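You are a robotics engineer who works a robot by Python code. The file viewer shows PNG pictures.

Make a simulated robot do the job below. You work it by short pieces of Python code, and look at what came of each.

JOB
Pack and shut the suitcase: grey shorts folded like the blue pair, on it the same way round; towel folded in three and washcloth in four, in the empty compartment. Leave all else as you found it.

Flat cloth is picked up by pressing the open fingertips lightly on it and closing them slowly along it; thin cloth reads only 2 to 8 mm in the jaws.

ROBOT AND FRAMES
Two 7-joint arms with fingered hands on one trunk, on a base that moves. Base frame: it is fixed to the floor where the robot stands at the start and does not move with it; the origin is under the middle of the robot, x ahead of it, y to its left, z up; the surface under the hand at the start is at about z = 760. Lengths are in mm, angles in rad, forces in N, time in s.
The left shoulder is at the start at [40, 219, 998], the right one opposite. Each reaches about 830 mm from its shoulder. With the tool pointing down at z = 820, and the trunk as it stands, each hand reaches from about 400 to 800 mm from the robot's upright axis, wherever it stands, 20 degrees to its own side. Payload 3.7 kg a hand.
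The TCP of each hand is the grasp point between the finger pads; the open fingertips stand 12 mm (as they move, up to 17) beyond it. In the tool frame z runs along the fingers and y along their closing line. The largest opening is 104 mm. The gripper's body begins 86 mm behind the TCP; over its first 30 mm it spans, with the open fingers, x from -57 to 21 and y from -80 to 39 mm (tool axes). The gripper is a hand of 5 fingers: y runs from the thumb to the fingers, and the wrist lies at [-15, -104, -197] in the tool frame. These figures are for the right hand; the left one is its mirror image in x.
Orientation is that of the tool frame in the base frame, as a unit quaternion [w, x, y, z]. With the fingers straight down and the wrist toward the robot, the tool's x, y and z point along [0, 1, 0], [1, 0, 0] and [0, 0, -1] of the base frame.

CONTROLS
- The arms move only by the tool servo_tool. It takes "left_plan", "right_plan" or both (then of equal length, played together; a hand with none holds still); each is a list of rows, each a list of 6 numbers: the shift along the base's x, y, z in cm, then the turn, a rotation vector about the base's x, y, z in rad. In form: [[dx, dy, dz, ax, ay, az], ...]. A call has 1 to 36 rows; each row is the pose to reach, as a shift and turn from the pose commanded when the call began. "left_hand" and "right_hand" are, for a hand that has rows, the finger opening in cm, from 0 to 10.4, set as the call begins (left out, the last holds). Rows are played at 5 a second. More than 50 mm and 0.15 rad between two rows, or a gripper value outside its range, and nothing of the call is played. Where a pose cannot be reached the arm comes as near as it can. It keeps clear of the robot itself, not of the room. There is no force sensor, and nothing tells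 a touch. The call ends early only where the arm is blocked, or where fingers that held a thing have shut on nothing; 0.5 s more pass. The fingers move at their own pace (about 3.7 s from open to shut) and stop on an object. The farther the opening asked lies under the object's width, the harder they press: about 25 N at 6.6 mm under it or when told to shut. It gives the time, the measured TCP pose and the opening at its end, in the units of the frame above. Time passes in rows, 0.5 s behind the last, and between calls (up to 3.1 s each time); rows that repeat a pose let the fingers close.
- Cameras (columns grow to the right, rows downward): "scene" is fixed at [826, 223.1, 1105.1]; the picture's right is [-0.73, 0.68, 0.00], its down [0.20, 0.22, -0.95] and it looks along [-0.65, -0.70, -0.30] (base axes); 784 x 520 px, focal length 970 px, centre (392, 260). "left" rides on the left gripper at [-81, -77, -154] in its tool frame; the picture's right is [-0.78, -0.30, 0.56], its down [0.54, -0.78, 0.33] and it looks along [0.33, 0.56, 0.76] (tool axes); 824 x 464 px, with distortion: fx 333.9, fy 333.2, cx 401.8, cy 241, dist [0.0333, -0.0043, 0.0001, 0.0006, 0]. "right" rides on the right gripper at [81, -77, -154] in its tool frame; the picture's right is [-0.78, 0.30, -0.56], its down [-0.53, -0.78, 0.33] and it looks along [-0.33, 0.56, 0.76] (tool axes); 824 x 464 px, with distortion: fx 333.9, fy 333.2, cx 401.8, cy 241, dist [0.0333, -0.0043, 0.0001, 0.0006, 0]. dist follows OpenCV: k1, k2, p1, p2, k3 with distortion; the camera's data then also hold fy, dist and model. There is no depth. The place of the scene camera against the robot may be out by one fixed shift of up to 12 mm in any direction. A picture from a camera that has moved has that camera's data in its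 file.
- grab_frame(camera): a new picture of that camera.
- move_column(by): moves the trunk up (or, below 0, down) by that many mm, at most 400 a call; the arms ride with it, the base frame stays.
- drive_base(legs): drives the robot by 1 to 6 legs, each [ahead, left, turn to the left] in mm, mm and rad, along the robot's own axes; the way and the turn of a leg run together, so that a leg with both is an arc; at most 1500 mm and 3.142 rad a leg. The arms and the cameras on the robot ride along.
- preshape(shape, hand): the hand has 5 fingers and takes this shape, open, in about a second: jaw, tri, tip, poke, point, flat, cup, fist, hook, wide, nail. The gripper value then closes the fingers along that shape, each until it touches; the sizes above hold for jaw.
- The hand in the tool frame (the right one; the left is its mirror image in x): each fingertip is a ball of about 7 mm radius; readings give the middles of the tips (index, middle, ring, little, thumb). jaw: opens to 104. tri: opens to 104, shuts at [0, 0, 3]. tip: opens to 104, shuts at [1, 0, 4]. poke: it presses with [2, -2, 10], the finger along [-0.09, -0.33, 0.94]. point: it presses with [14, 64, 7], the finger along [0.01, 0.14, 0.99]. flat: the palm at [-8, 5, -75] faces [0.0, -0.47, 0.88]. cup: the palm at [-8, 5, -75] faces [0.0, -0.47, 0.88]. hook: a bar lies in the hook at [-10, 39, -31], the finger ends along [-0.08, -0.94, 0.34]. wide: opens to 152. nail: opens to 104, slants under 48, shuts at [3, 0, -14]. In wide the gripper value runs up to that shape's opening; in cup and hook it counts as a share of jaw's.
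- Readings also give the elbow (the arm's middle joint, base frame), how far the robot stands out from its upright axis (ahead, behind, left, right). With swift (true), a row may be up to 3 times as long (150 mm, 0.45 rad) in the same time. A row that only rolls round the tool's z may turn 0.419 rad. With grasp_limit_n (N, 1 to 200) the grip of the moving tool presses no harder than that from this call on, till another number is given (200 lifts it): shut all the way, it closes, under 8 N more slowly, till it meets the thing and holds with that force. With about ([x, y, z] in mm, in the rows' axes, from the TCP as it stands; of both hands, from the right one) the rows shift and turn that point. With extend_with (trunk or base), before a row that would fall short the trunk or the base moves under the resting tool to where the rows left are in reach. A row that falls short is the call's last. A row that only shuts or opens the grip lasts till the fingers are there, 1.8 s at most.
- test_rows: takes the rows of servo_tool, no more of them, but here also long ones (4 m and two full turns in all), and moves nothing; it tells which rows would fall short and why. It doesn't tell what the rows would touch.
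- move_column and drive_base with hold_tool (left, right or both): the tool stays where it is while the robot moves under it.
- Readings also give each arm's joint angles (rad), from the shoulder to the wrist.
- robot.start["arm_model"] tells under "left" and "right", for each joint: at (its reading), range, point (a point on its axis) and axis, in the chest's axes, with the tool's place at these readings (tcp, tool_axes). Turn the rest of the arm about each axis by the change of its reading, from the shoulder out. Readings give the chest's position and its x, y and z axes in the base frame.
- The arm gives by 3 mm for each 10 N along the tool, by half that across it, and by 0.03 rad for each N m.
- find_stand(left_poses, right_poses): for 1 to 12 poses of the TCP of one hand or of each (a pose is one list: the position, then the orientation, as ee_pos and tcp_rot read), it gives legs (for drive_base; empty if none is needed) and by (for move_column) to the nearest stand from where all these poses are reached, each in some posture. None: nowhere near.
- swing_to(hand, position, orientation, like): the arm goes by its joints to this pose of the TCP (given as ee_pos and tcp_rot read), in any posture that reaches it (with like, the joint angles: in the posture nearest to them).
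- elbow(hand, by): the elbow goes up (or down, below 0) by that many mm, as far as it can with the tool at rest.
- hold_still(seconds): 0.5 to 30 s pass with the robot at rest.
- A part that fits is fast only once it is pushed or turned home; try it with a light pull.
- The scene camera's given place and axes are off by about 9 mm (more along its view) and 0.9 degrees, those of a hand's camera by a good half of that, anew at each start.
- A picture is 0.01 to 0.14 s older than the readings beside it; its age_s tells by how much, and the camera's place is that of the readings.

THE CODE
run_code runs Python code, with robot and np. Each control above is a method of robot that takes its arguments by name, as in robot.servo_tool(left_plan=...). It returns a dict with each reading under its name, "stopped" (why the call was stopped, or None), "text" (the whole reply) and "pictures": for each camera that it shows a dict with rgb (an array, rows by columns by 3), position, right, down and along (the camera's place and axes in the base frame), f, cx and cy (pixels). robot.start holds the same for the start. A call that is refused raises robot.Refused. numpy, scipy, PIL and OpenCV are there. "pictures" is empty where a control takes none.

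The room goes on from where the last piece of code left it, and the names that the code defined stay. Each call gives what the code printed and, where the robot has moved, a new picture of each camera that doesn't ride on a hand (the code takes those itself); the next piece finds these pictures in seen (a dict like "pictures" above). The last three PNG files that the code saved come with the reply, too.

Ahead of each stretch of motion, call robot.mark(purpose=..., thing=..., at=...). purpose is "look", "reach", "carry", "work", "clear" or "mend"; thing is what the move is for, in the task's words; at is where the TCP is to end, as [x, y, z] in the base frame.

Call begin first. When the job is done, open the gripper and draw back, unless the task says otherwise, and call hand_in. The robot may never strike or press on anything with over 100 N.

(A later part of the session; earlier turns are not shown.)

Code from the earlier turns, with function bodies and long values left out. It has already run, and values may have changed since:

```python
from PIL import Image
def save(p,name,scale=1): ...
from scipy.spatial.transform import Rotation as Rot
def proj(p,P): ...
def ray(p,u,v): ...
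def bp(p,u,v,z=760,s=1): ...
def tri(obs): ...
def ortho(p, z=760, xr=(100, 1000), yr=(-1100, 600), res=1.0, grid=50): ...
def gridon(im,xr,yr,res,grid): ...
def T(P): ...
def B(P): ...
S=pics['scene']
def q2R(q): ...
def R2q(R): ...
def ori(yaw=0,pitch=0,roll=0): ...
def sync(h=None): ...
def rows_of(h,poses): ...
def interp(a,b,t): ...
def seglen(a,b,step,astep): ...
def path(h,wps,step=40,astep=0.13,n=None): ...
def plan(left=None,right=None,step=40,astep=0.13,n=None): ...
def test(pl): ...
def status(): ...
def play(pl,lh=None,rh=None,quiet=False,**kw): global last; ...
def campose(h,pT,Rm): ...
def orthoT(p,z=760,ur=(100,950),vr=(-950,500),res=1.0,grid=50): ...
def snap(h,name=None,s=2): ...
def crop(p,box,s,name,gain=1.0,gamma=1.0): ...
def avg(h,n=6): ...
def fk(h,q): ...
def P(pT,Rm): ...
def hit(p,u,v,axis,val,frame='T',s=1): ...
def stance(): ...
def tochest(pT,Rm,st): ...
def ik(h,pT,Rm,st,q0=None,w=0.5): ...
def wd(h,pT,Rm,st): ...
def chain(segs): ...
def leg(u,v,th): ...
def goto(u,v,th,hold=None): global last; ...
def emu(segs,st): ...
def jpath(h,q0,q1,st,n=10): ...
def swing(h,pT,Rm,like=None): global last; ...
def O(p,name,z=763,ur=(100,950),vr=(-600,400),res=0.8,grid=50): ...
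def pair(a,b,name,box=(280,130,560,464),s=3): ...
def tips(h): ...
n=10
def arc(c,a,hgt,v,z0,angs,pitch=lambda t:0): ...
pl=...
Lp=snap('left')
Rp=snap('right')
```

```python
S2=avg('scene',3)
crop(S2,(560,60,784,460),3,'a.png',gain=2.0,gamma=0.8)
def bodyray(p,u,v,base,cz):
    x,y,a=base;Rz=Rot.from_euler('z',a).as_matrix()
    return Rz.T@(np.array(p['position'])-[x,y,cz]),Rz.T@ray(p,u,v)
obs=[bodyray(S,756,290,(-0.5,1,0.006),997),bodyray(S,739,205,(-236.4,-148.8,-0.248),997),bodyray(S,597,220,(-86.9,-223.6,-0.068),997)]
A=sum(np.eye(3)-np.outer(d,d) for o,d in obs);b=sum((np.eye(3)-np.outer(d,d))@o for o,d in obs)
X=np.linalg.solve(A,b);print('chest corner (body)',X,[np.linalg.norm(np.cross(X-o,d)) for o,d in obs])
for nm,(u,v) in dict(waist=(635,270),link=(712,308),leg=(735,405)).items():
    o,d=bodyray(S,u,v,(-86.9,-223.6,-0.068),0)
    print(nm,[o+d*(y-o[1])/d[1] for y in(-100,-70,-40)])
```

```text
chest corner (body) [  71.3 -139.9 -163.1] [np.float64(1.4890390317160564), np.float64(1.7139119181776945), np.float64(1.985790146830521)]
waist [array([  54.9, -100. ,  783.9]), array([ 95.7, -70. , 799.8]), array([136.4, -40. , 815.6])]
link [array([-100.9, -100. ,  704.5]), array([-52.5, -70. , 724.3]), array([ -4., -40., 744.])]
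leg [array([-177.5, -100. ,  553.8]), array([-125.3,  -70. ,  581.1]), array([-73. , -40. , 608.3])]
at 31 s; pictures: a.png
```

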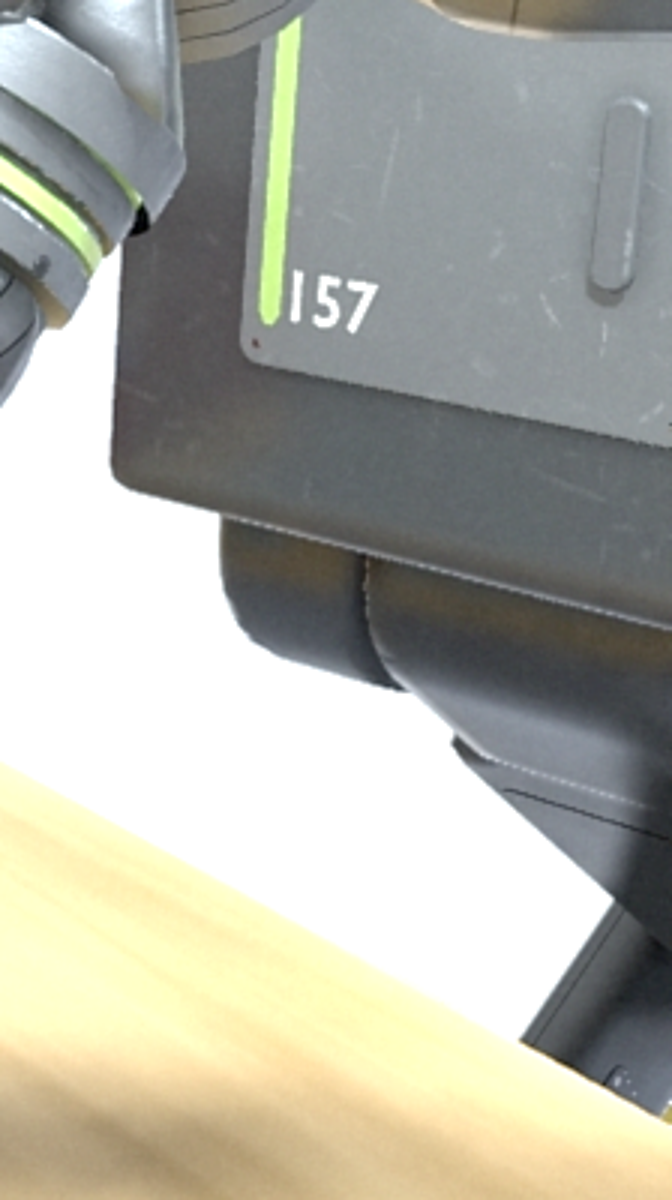

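```python
goto(40,-239,12.2)
lw=arc(546,134,112,17,778,[110,125,140,155,168]);rw=arc(537,248,200,-424,781,[100,115,130,145,160,172])
pl=plan(left=lw,right=rw,step=25)
test(pl);play(pl)
Lp=snap('left');Rp=snap('right')
O(Lp,'a.png',ur=(400,950),vr=(-400,150),res=0.6,z=768);O(Rp,'b.png',ur=(400,950),vr=(-600,-100),res=0.6,z=768)
```

```text
stance [  41.7 -239.4   12.3  996.5] hands moved {'left': array([61.8, -1.2, -0.3]), 'right': array([62. , -0.4,  0.2])} None
left T [569.4  16.4 882.3] err [0. 0. 0.] ang 0.000 w 0.0 q [1.9, 0.69, -1.76, 1.68, 1.35, -1.11, 0.87] elb [ 236.  217. 1077.]
right T [ 530.8 -421.5  970.5] err [0. 0. 0.] ang 0.000 w 0.0 q [1.9, 1.12, -1.33, 2.08, 1.36, -1.71, 1.1] elb [ 327.1 -686.  1052. ]
t 32.6 stopped None base [-26.3, -241.6, -0.066] chest [-23.8, -242.5, 996.5]
every row is in reach
left fingertips at the last pose, as now bent (base frame): [[661.0, -179.0, 796.0], [664.0, -163.0, 796.0], [662.0, -145.0, 800.0], [668.0, -130.0, 813.0], [646.0, -170.0, 798.0]]
right fingertips at the last pose, as now bent (base frame): [[637.0, -618.0, 806.0], [630.0, -635.0, 806.0], [627.0, -650.0, 809.0], [624.0, -665.0, 822.0], [623.0, -621.0, 807.0]]
left T [677.3  16.9 800.7] err [ 0.2 -0.1 -0.6] ang 0.003 w 0.0 q [1.69, 0.41, -1.78, 1.14, 1.36, -0.92, 0.64] elb [ 303.8  152.2 1026. ]
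right T [ 783.1 -423.3  808.8] err [ 0.5  0.7 -0. ] ang 0.003 w 0.0 q [1.54, 0.69, -1.47, 1.04, 1.14, -1.09, 0.64] elb [ 416.9 -575.9  991. ]
t 36.6 stopped None base [-26.4, -241.6, -0.066] chest [-22.7, -242.7, 995.4]
at 37 s; pictures: scene, a.png, b.png
```

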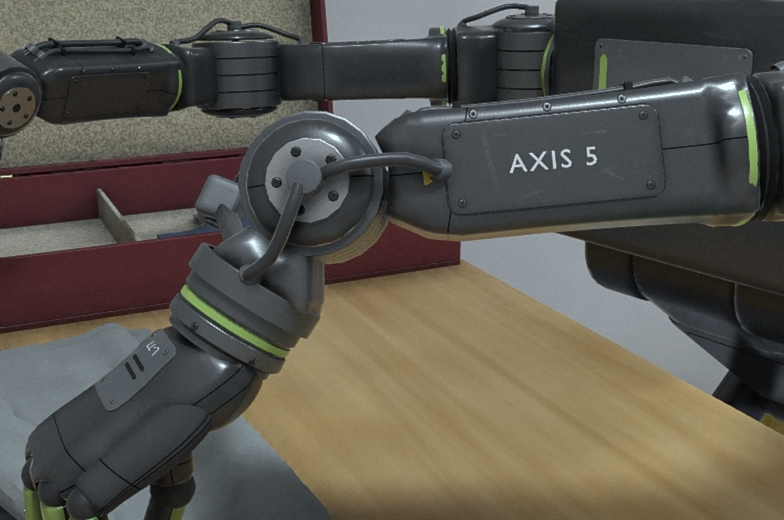

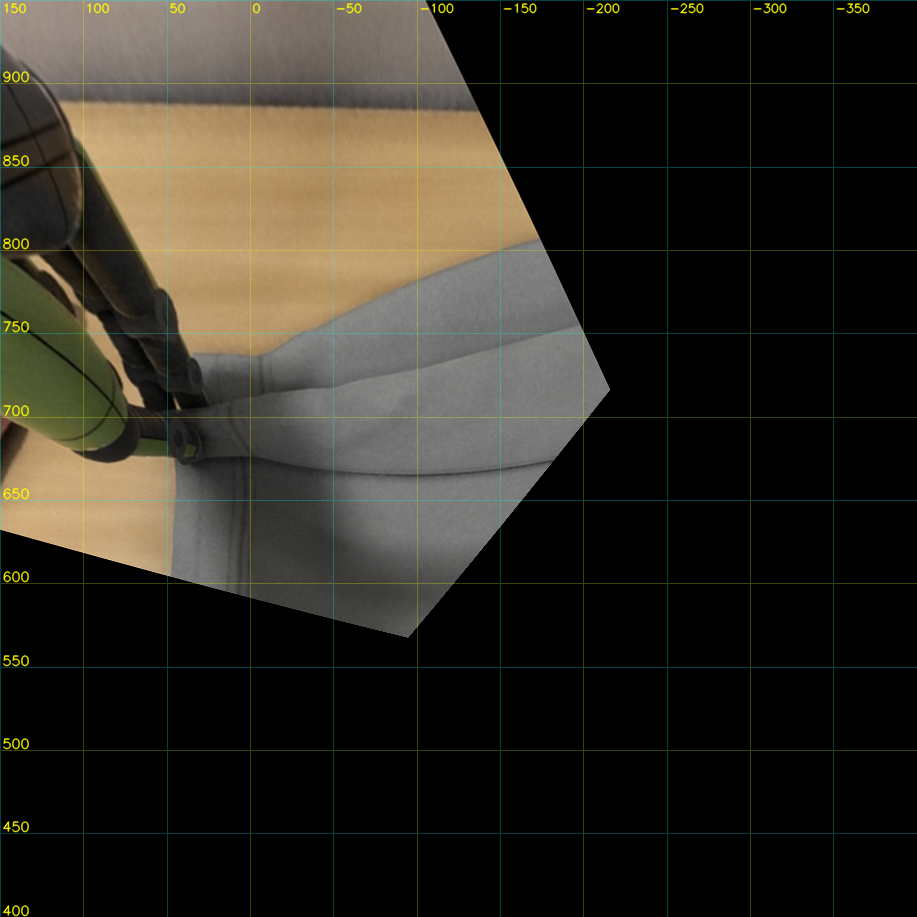

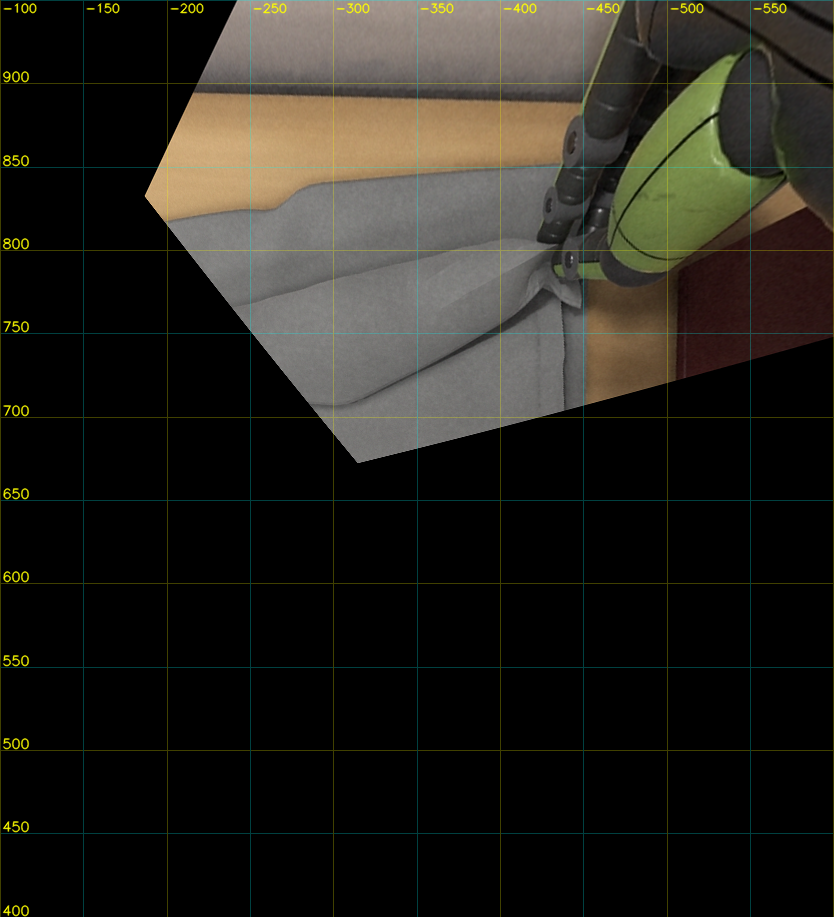

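```python
robot.mark(purpose='clear',thing='grey shorts',at=B([845,-428,800]).tolist())
pl={'left':[(B([680,15,790]),ori(0)),(B([682,14,785]),ori(0))],'right':[(B([786,-427,797]),ori(0)),(B([788,-428,789]),ori(0))]}
play(pl,quiet=True)
n=7
pl={'left':[(B([682+15*(i+1)/n,14,785]),ori(0,5*(i+1)/n)) for i in range(n)],'right':[(B([788+15*(i+1)/n,-428,789]),ori(0,5*(i+1)/n)) for i in range(n)]}
play(pl,lh=32,rh=32)
Lp=snap('left');Rp=snap('right')
Image.fromarray(np.vstack([Lp['rgb'],Rp['rgb']])).resize((1236,1392),Image.BICUBIC).save('a.png')
```

```text
left T [696.9  13.8 784.8] err [-0.1 -0.2 -0.2] ang 0.005 w 32.2 q [1.64, 0.39, -1.78, 1.11, 1.26, -0.81, 0.7] elb [ 308.3  147.4 1012. ]
right T [ 803.4 -427.2  788.9] err [ 0.4  0.8 -0.1] ang 0.003 w 33.1 q [1.49, 0.69, -1.46, 1.02, 1.06, -0.97, 0.67] elb [ 417.4 -573.8  977. ]
t 39.5 stopped None base [-26.4, -241.6, -0.066] chest [-22.7, -242.7, 995.4]
at 40 s; pictures: scene, a.png
```

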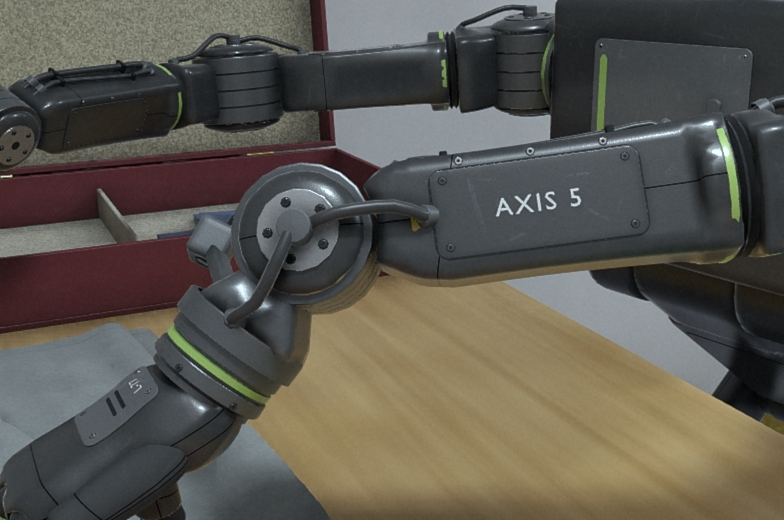

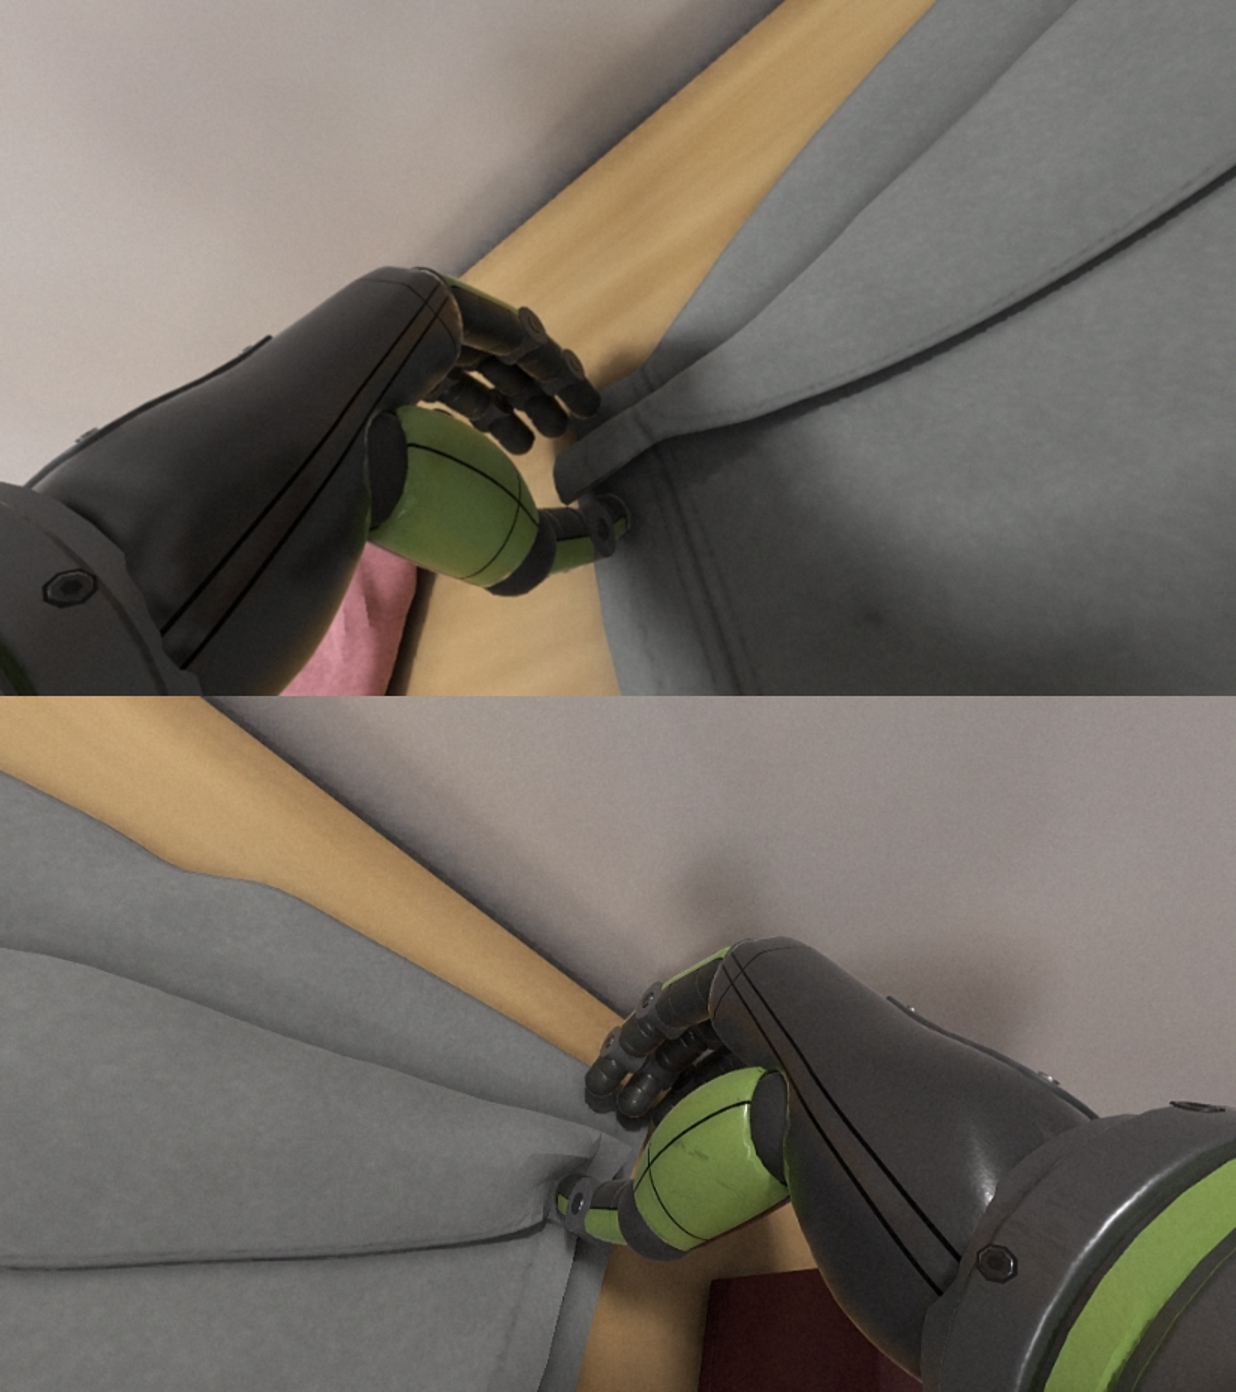

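```python
Lp=avg('left',4);Rp=avg('right',4)
crop(Lp,(330,220,520,400),6,'a.png',gain=2.2)
crop(Rp,(280,220,470,400),6,'b.png',gain=1.8)
print(tips('left'),tips('right'))
```

```text
[[720.2   8.1 782.6]
 [719.2  24.8 782.9]
 [719.9  41.7 786.7]
 [720.5  56.1 799. ]
 [672.9  13.8 779.7]] [[ 826.2 -420.8  787. ]
 [ 827.1 -438.4  787.3]
 [ 827.3 -454.7  790.8]
 [ 827.2 -470.4  803.6]
 [ 779.8 -427.3  783.6]]
at 40 s; pictures: a.png, b.png
```

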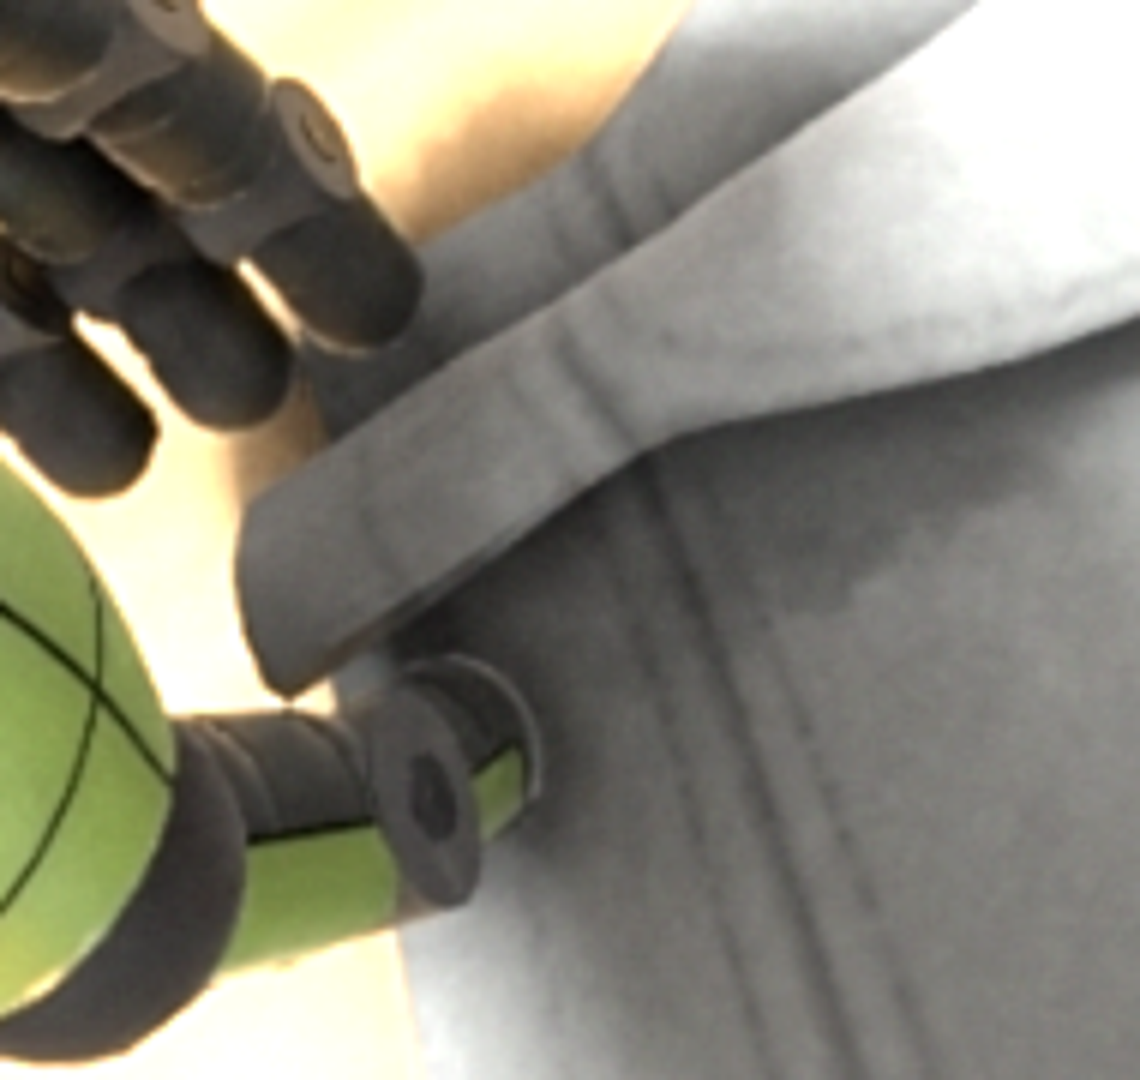

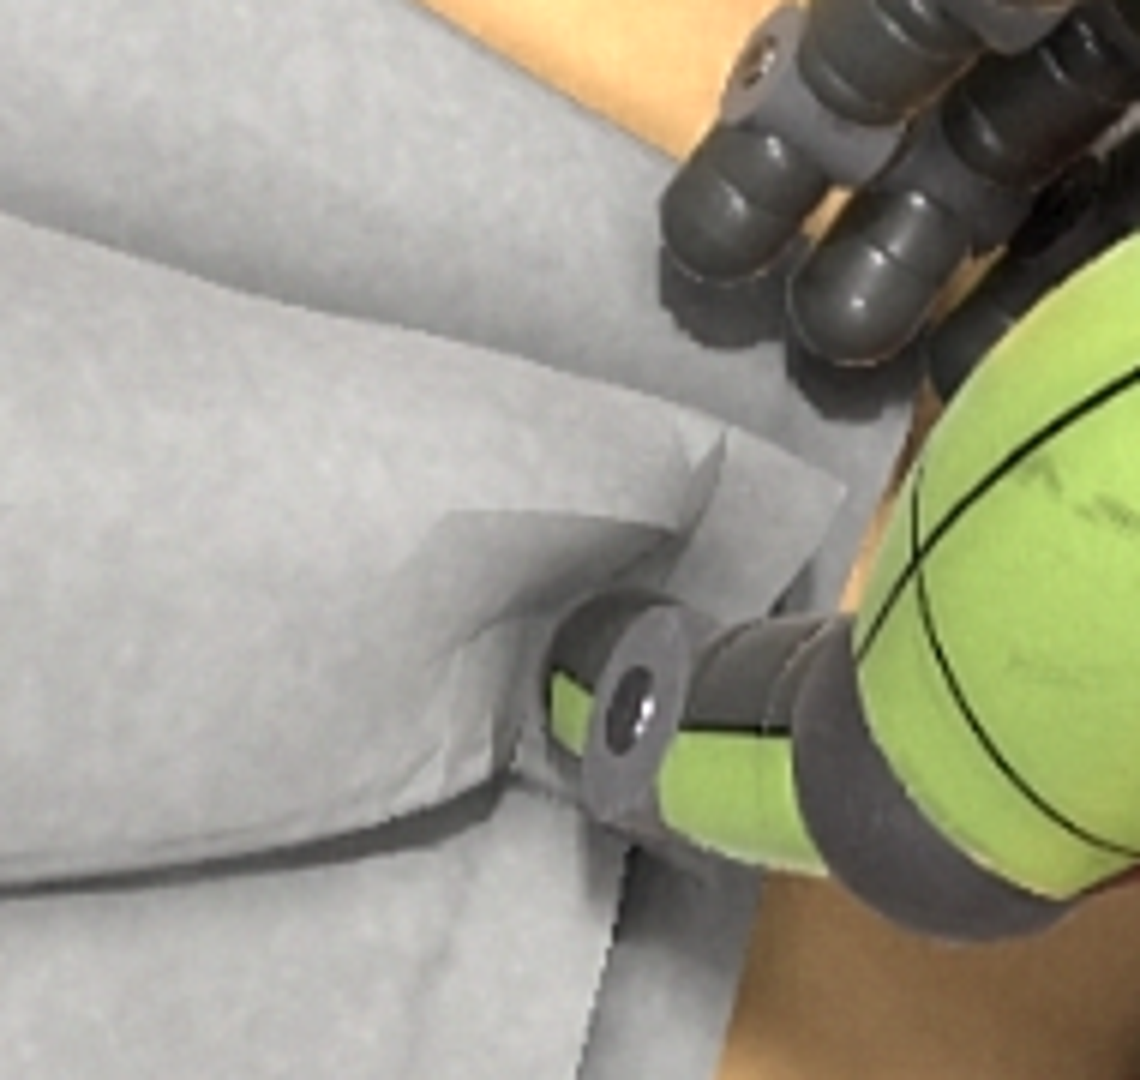

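```python
robot.mark(purpose='mend',thing='grey shorts: brush the curled edge flat',at=B([770,0,800]).tolist())
lw=[([730,10,788],ori(0,15)),([762,-5,792],ori(0,25))]
rw=[([825,-428,792],ori(0,14)),([845,-428,800],ori(0,22)),([845,-428,840],ori(0,22))]
pl=plan(left=lw,right=rw,step=9,astep=0.06);test(pl);play(pl)
Lp=snap('left');Rp=snap('right')
def both(name='a.png'): Image.fromarray(np.vstack([Lp['rgb'],Rp['rgb']])).resize((1236,1392),Image.BICUBIC).save(name)
both()
```

```text
every row is in reach
left fingertips at the last pose, as now bent (base frame): [[750.0, -228.0, 798.0], [755.0, -212.0, 798.0], [758.0, -195.0, 801.0], [759.0, -180.0, 813.0], [711.0, -210.0, 779.0]]
right fingertips at the last pose, as now bent (base frame): [[717.0, -645.0, 845.0], [713.0, -662.0, 845.0], [707.0, -677.0, 849.0], [699.0, -691.0, 860.0], [673.0, -639.0, 828.0]]
left T [762.4  -4.9 791.6] err [ 0.4  0.1 -0.4] ang 0.005 w 32.2 q [1.54, 0.33, -1.77, 1.03, 0.72, -0.54, 1.1] elb [318.9 128.5 984.2]
right T [ 845.5 -427.3  839.3] err [ 0.5  0.7 -0.7] ang 0.007 w 33.3 q [1.5, 0.71, -1.48, 1.07, 0.79, -0.78, 0.87] elb [ 414.1 -580.9  982.1]
t 42.0 stopped None base [-26.4, -241.6, -0.066] chest [-22.9, -242.7, 996.5]
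at 42 s; pictures: scene, a.png
```

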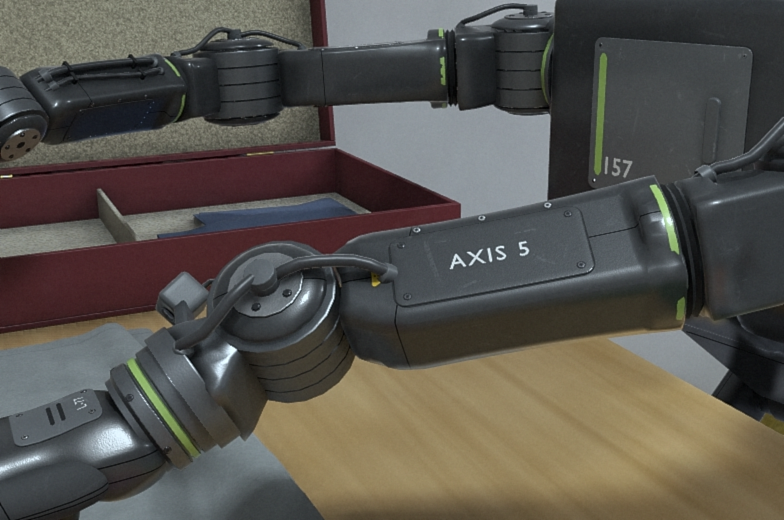

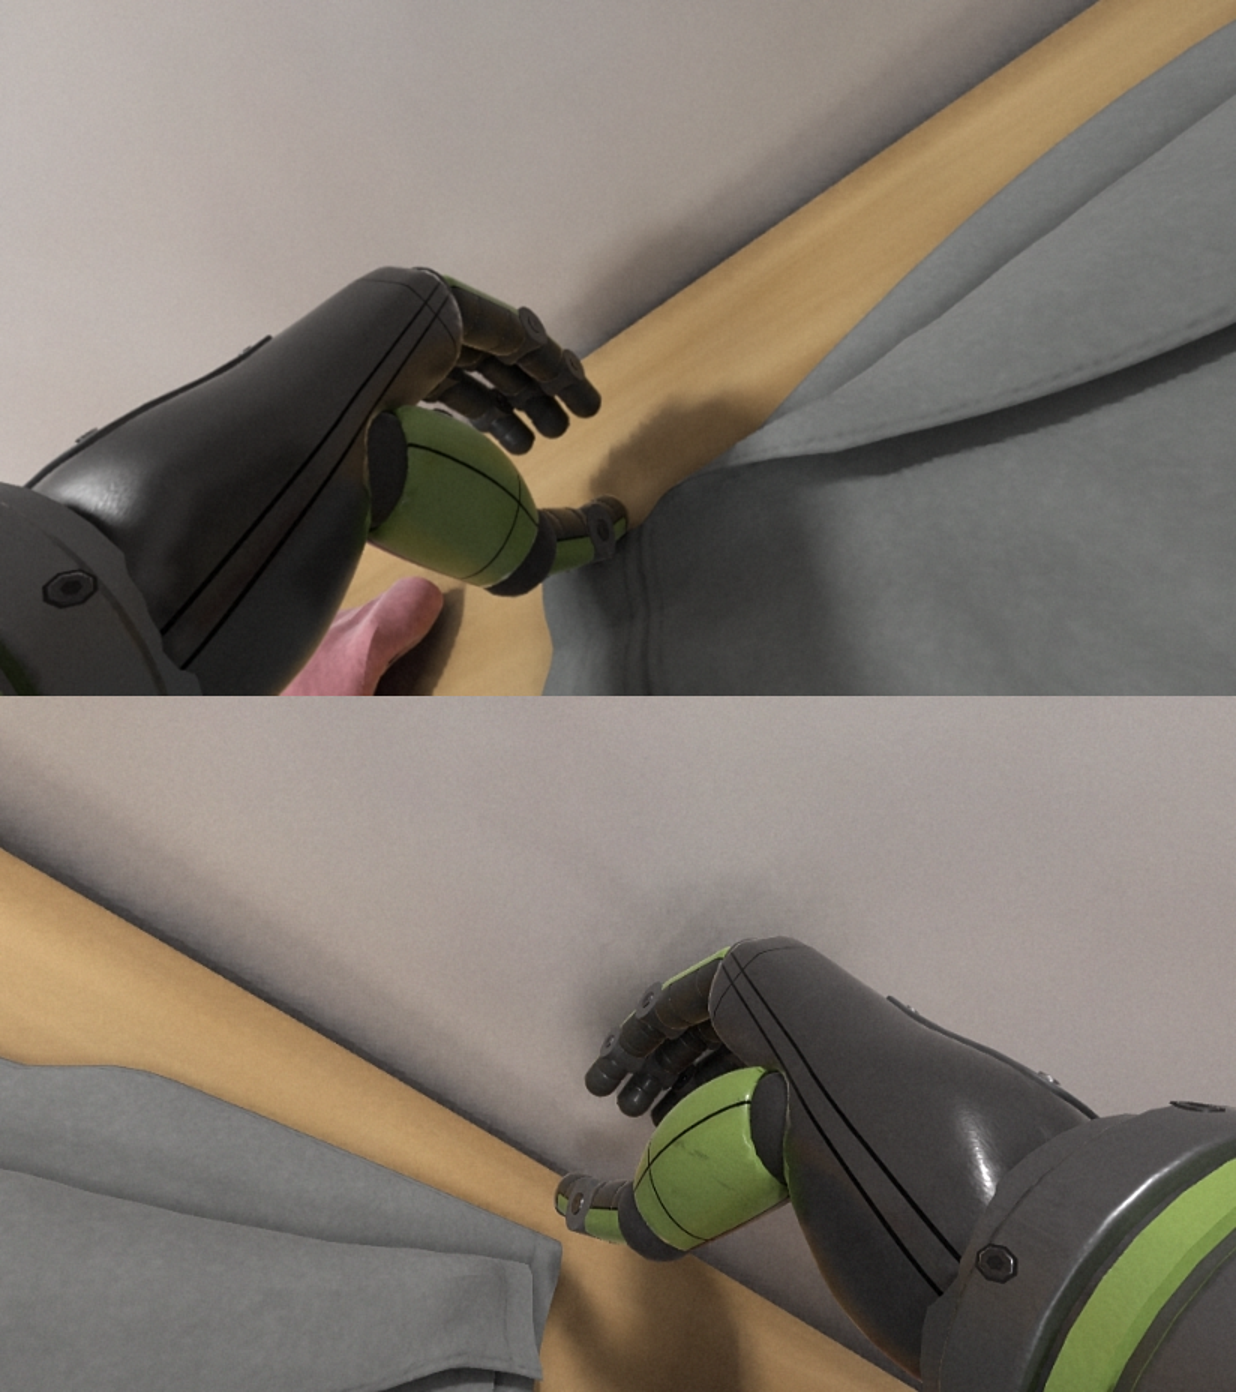

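```python
def viathumb(h,tp,Rm,w=32):
    "TCP (table frame) that puts the thumb tip's middle at tp"
    return list(np.array(tp,float)-T(Rm@np.array([0,-(w/2+7.5),3])))
lw=[(viathumb('left',p,R_),R_) for p,R_ in [([738,-45,781],ori(-5,30)),([755,-95,781],ori(-10,35)),([785,-140,782],ori(-12,42))]]
rw=[([790,-440,900],ori(0,8)),([720,-450,960],ori(5,-3))]
pl=plan(left=lw,right=rw,n=12);test(pl);play(pl)
Lp=snap('left');Rp=snap('right');both()
O(Rp,'b.png',ur=(480,920),vr=(-520,100),res=0.5,z=770)
```

```text
every row is in reach
left fingertips at the last pose, as now bent (base frame): [[743.0, -374.0, 812.0], [751.0, -359.0, 812.0], [757.0, -343.0, 815.0], [758.0, -327.0, 825.0], [715.0, -352.0, 781.0]]
right fingertips at the last pose, as now bent (base frame): [[591.0, -630.0, 955.0], [588.0, -647.0, 955.0], [586.0, -662.0, 959.0], [584.0, -678.0, 971.0], [544.0, -627.0, 958.0]]
left T [ 800.4 -143.2  800. ] err [0.3 0.1 0. ] ang 0.005 w 31.9 q [1.31, 0.07, -1.47, 0.81, 0.01, -0.34, 1.37] elb [336.9  48.3 917.9]
right T [ 720.5 -450.2  960. ] err [ 0.5 -0.2  0. ] ang 0.007 w 33.3 q [1.8, 0.82, -1.39, 1.21, 1.3, -1.43, 0.49] elb [ 391.4 -613.6 1054. ]
t 44.9 stopped None base [-26.4, -241.6, -0.066] chest [-23.1, -243.6, 997.1]
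at 45 s; pictures: scene, a.png, b.png
```

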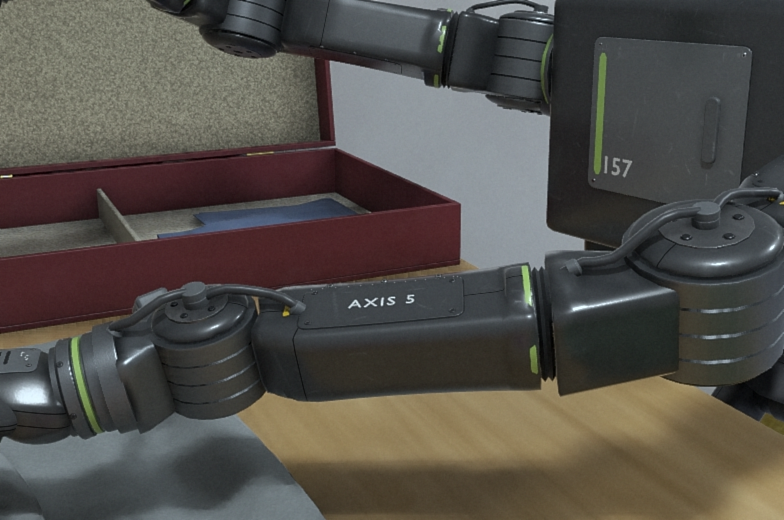

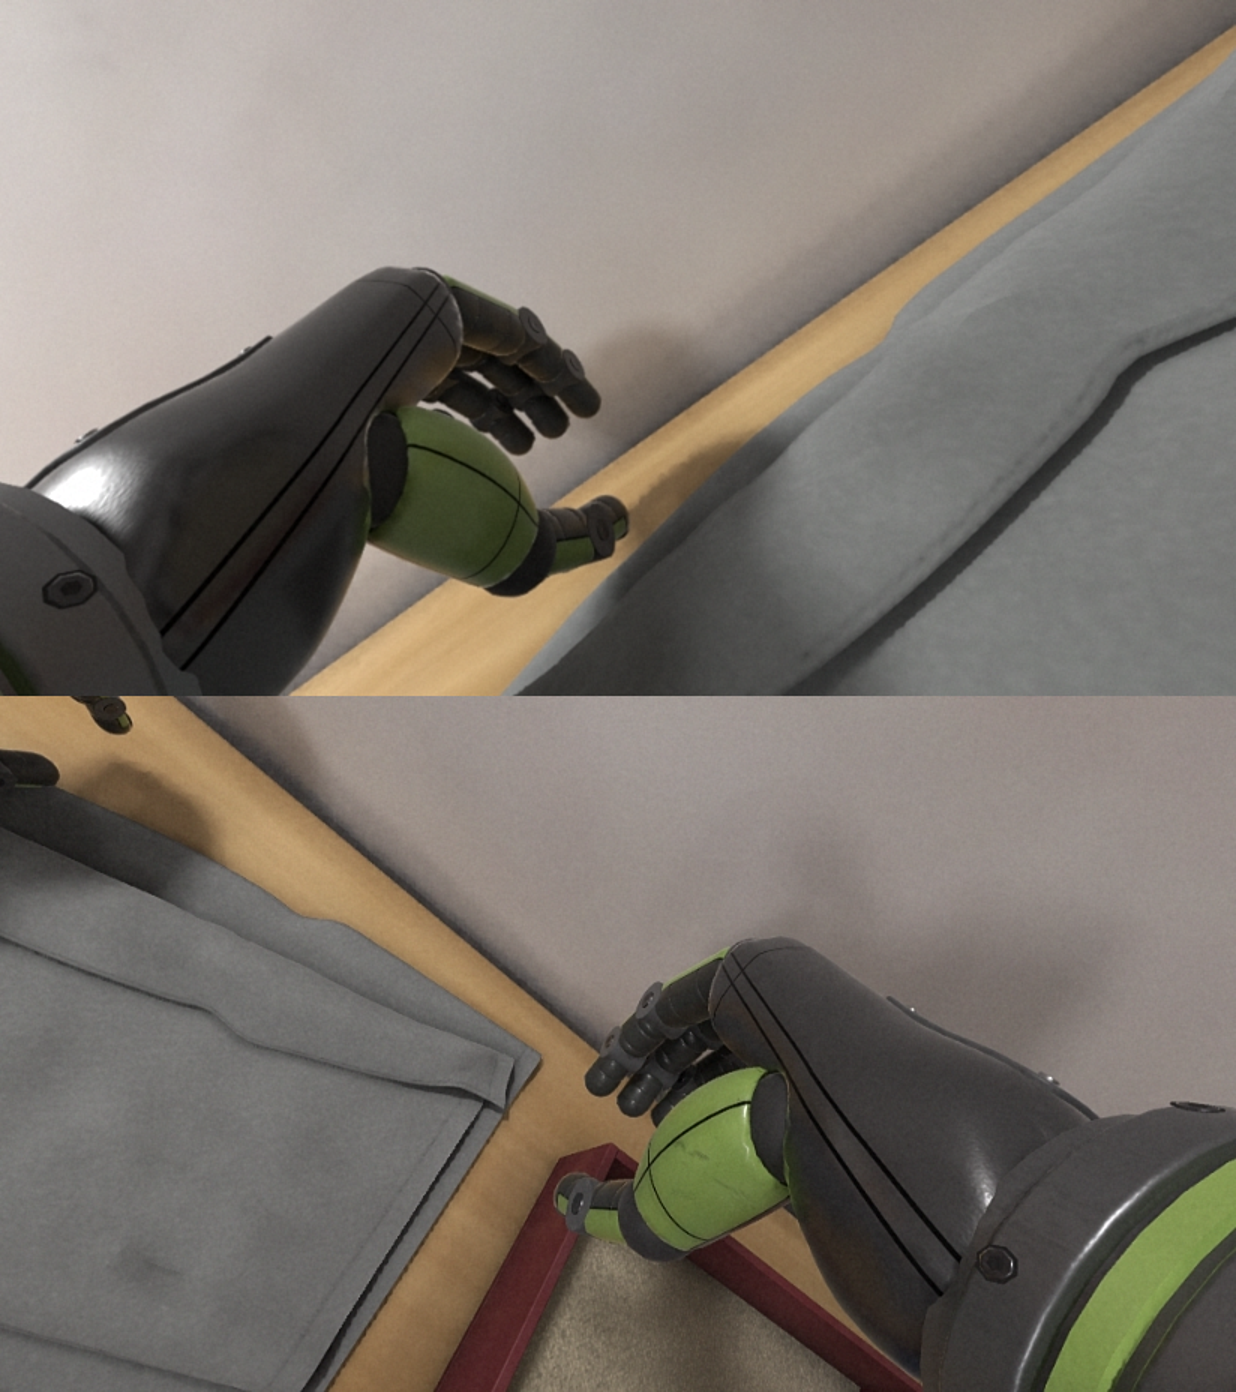

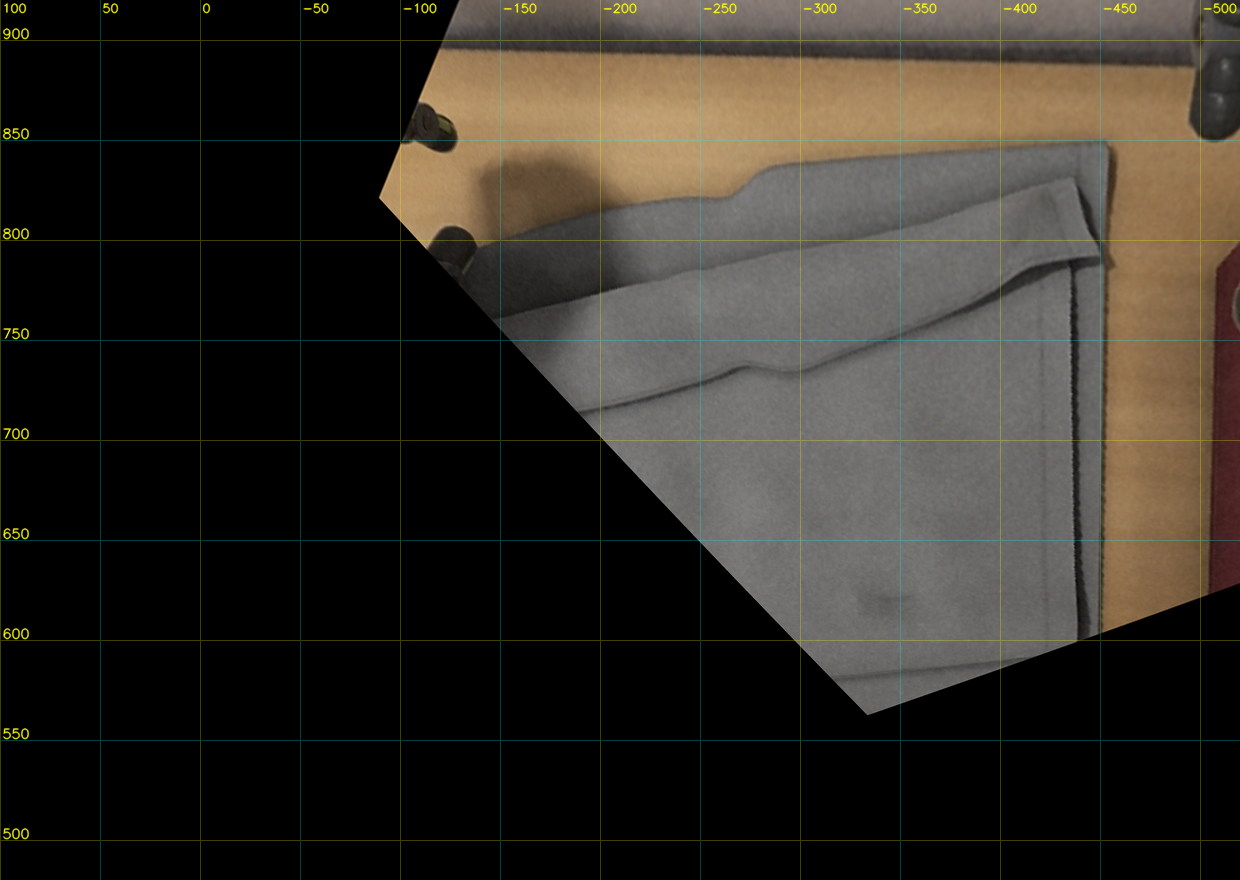

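```python
robot.mark(purpose='clear',thing='grey shorts',at=B([540,-40,990]).tolist())
lw=[([790,-135,840],ori(-10,35)),([680,-80,930],ori(-8,12)),([540,-40,990],ori(-5,-3))]
pl=plan(left=lw);test(pl);play(pl)
Lp=snap('left','a.png');Rp=snap('right')
def mosaic(name,ur=(150,920),vr=(-520,400),res=0.7,z=768,split=-230,ps=None):
    a=orthoT(Lp,z,ur,vr,res,0);b=orthoT(Rp,z,ur,vr,res,0)
    c=int((vr[1]-split)/res);m=np.zeros(a.shape[:2],bool);m[:,c:]=True
    m=(m&(b.sum(2)>0))|(a.sum(2)==0);a[m]=b[m]
    Image.fromarray(gridon(a,ur,vr,res,50)).save(name)
mosaic('b.png',ur=(450,920),vr=(-520,120),res=0.5)
```

```text
every row is in reach
left fingertips at the last pose, as now bent (base frame): [[527.0, -202.0, 984.0], [533.0, -186.0, 984.0], [539.0, -170.0, 988.0], [546.0, -158.0, 1000.0], [485.0, -179.0, 988.0]]
left T [540.2 -40.  989.1] err [ 0.2  0.  -0.9] ang 0.006 w 31.9 q [2.14, 0.56, -1.74, 1.6, 1.66, -1.26, 0.76] elb [ 234.9  181.4 1144.9]
right T [ 720.7 -449.4  959.2] err [ 0.7  0.6 -0.8] ang 0.007 w 33.3 q [1.8, 0.82, -1.39, 1.21, 1.3, -1.43, 0.49] elb [ 391.2 -612.5 1053.1]
t 47.3 stopped None base [-26.4, -241.6, -0.066] chest [-23.4, -242.7, 996.7]
at 47 s; pictures: scene, a.png, b.png
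```

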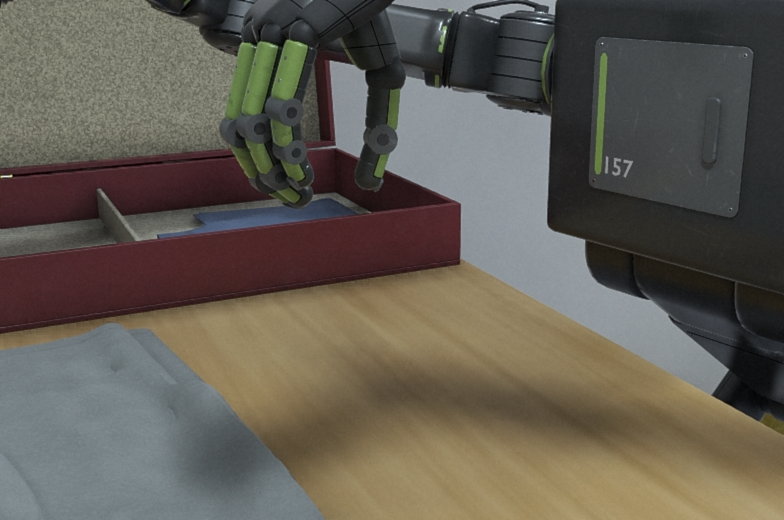

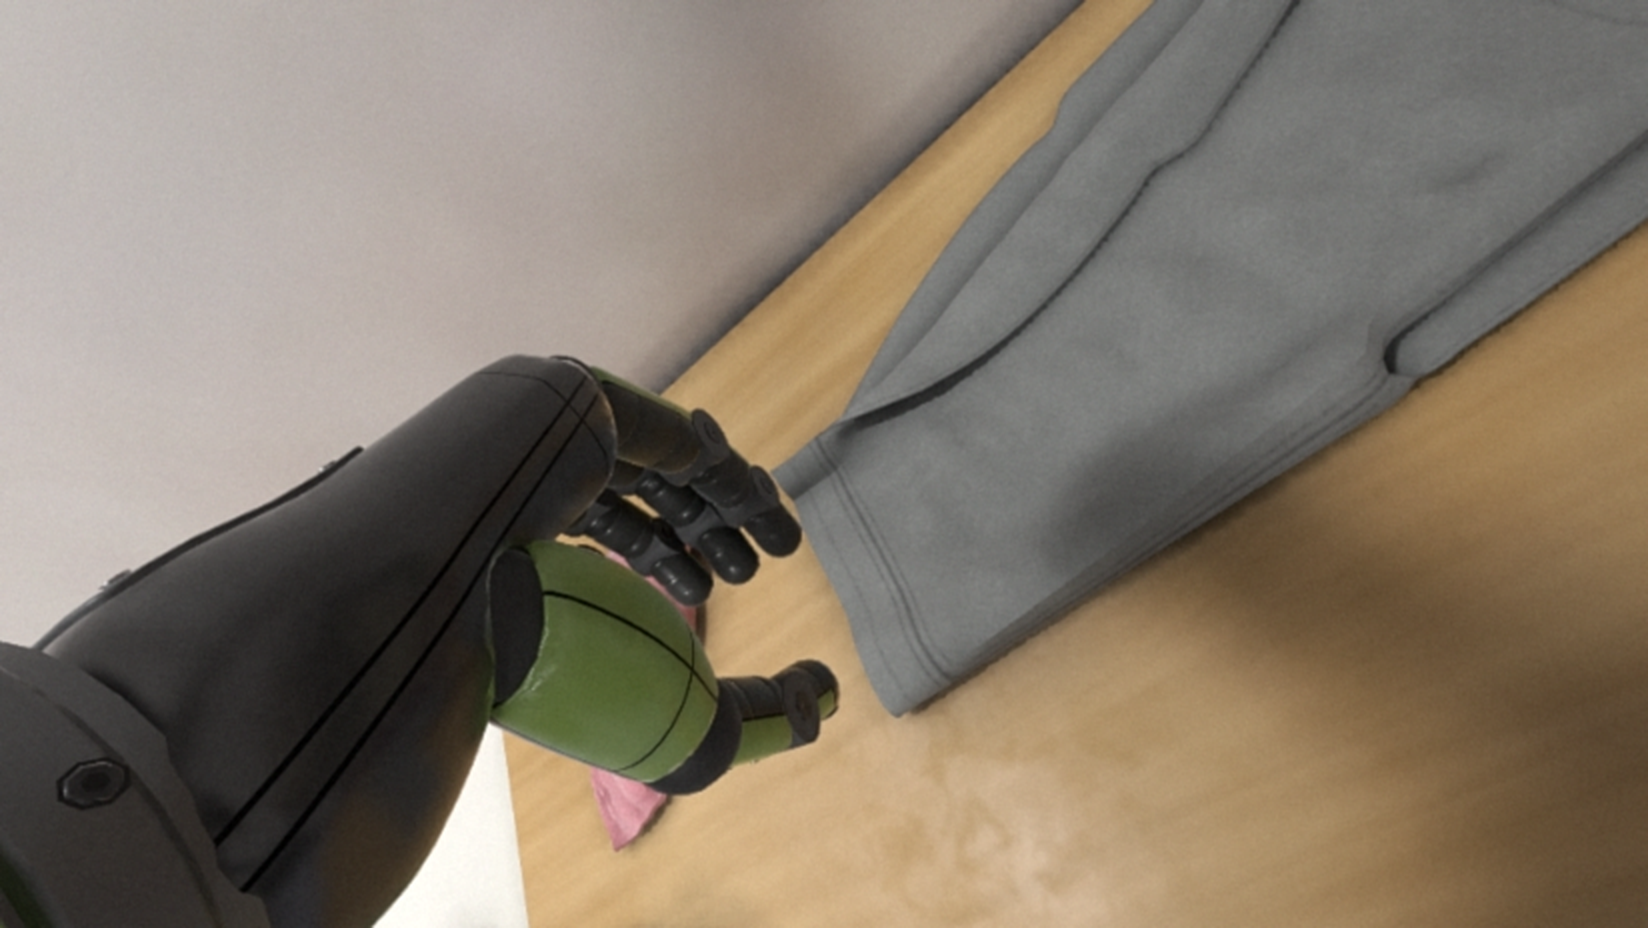

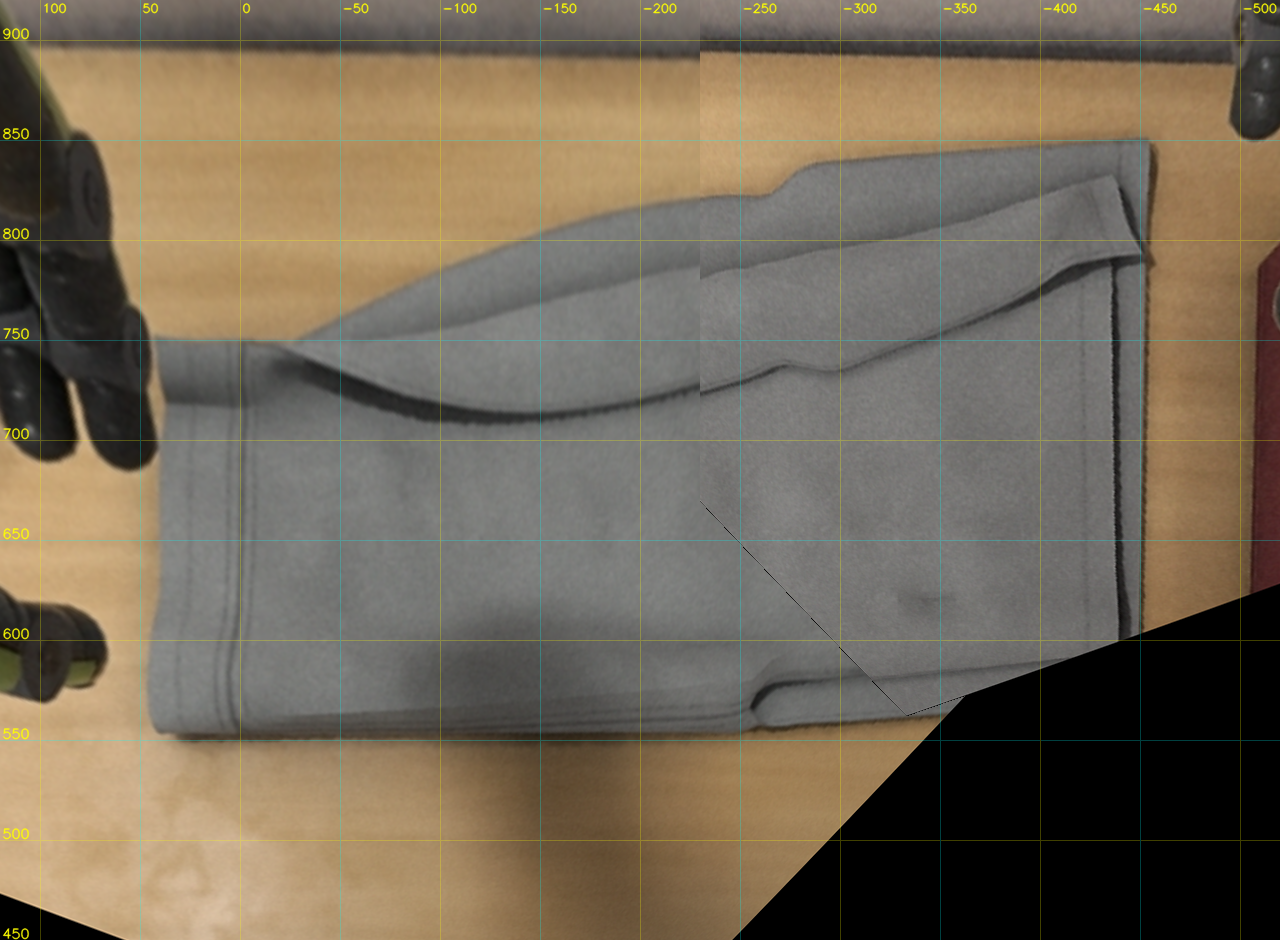

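```python
robot.mark(purpose='mend',thing='grey shorts: turn the curled edge flat',at=B([753,-292,782]).tolist())
pl=plan(right=[([748,-320,860],ori(8,1)),([753,-292,810],ori(10,1))],step=35)
pl['right']+=[(B([753,-292,z]),ori(10,1)) for z in(795,786,781)]
play(pl,rh=30)
print(tips('right'))
Rp=snap('right');Lp=snap('left');crop(Rp,(230,170,520,420),4,'a.png',gain=1.6)
```

```text
left T [540.  -39.5 989.5] err [ 0.   0.5 -0.5] ang 0.004 w 31.9 q [2.14, 0.56, -1.74, 1.6, 1.66, -1.26, 0.76] elb [ 235.9  181.5 1144.9]
right T [ 753.4 -291.1  782.2] err [0.4 0.9 1.2] ang 0.003 w 29.6 q [1.5, 0.53, -1.5, 1.15, 1.06, -1.06, 0.77] elb [ 433.9 -526.1  979. ]
t 49.8 stopped None base [-26.4, -241.6, -0.066] chest [-23.5, -241.9, 996.6]
[[ 774.1 -281.1  778.9]
 [ 777.  -297.7  778.4]
 [ 780.8 -313.   782.2]
 [ 783.9 -329.5  795. ]
 [ 730.7 -295.1  778. ]]
at 50 s; pictures: scene, a.png
```

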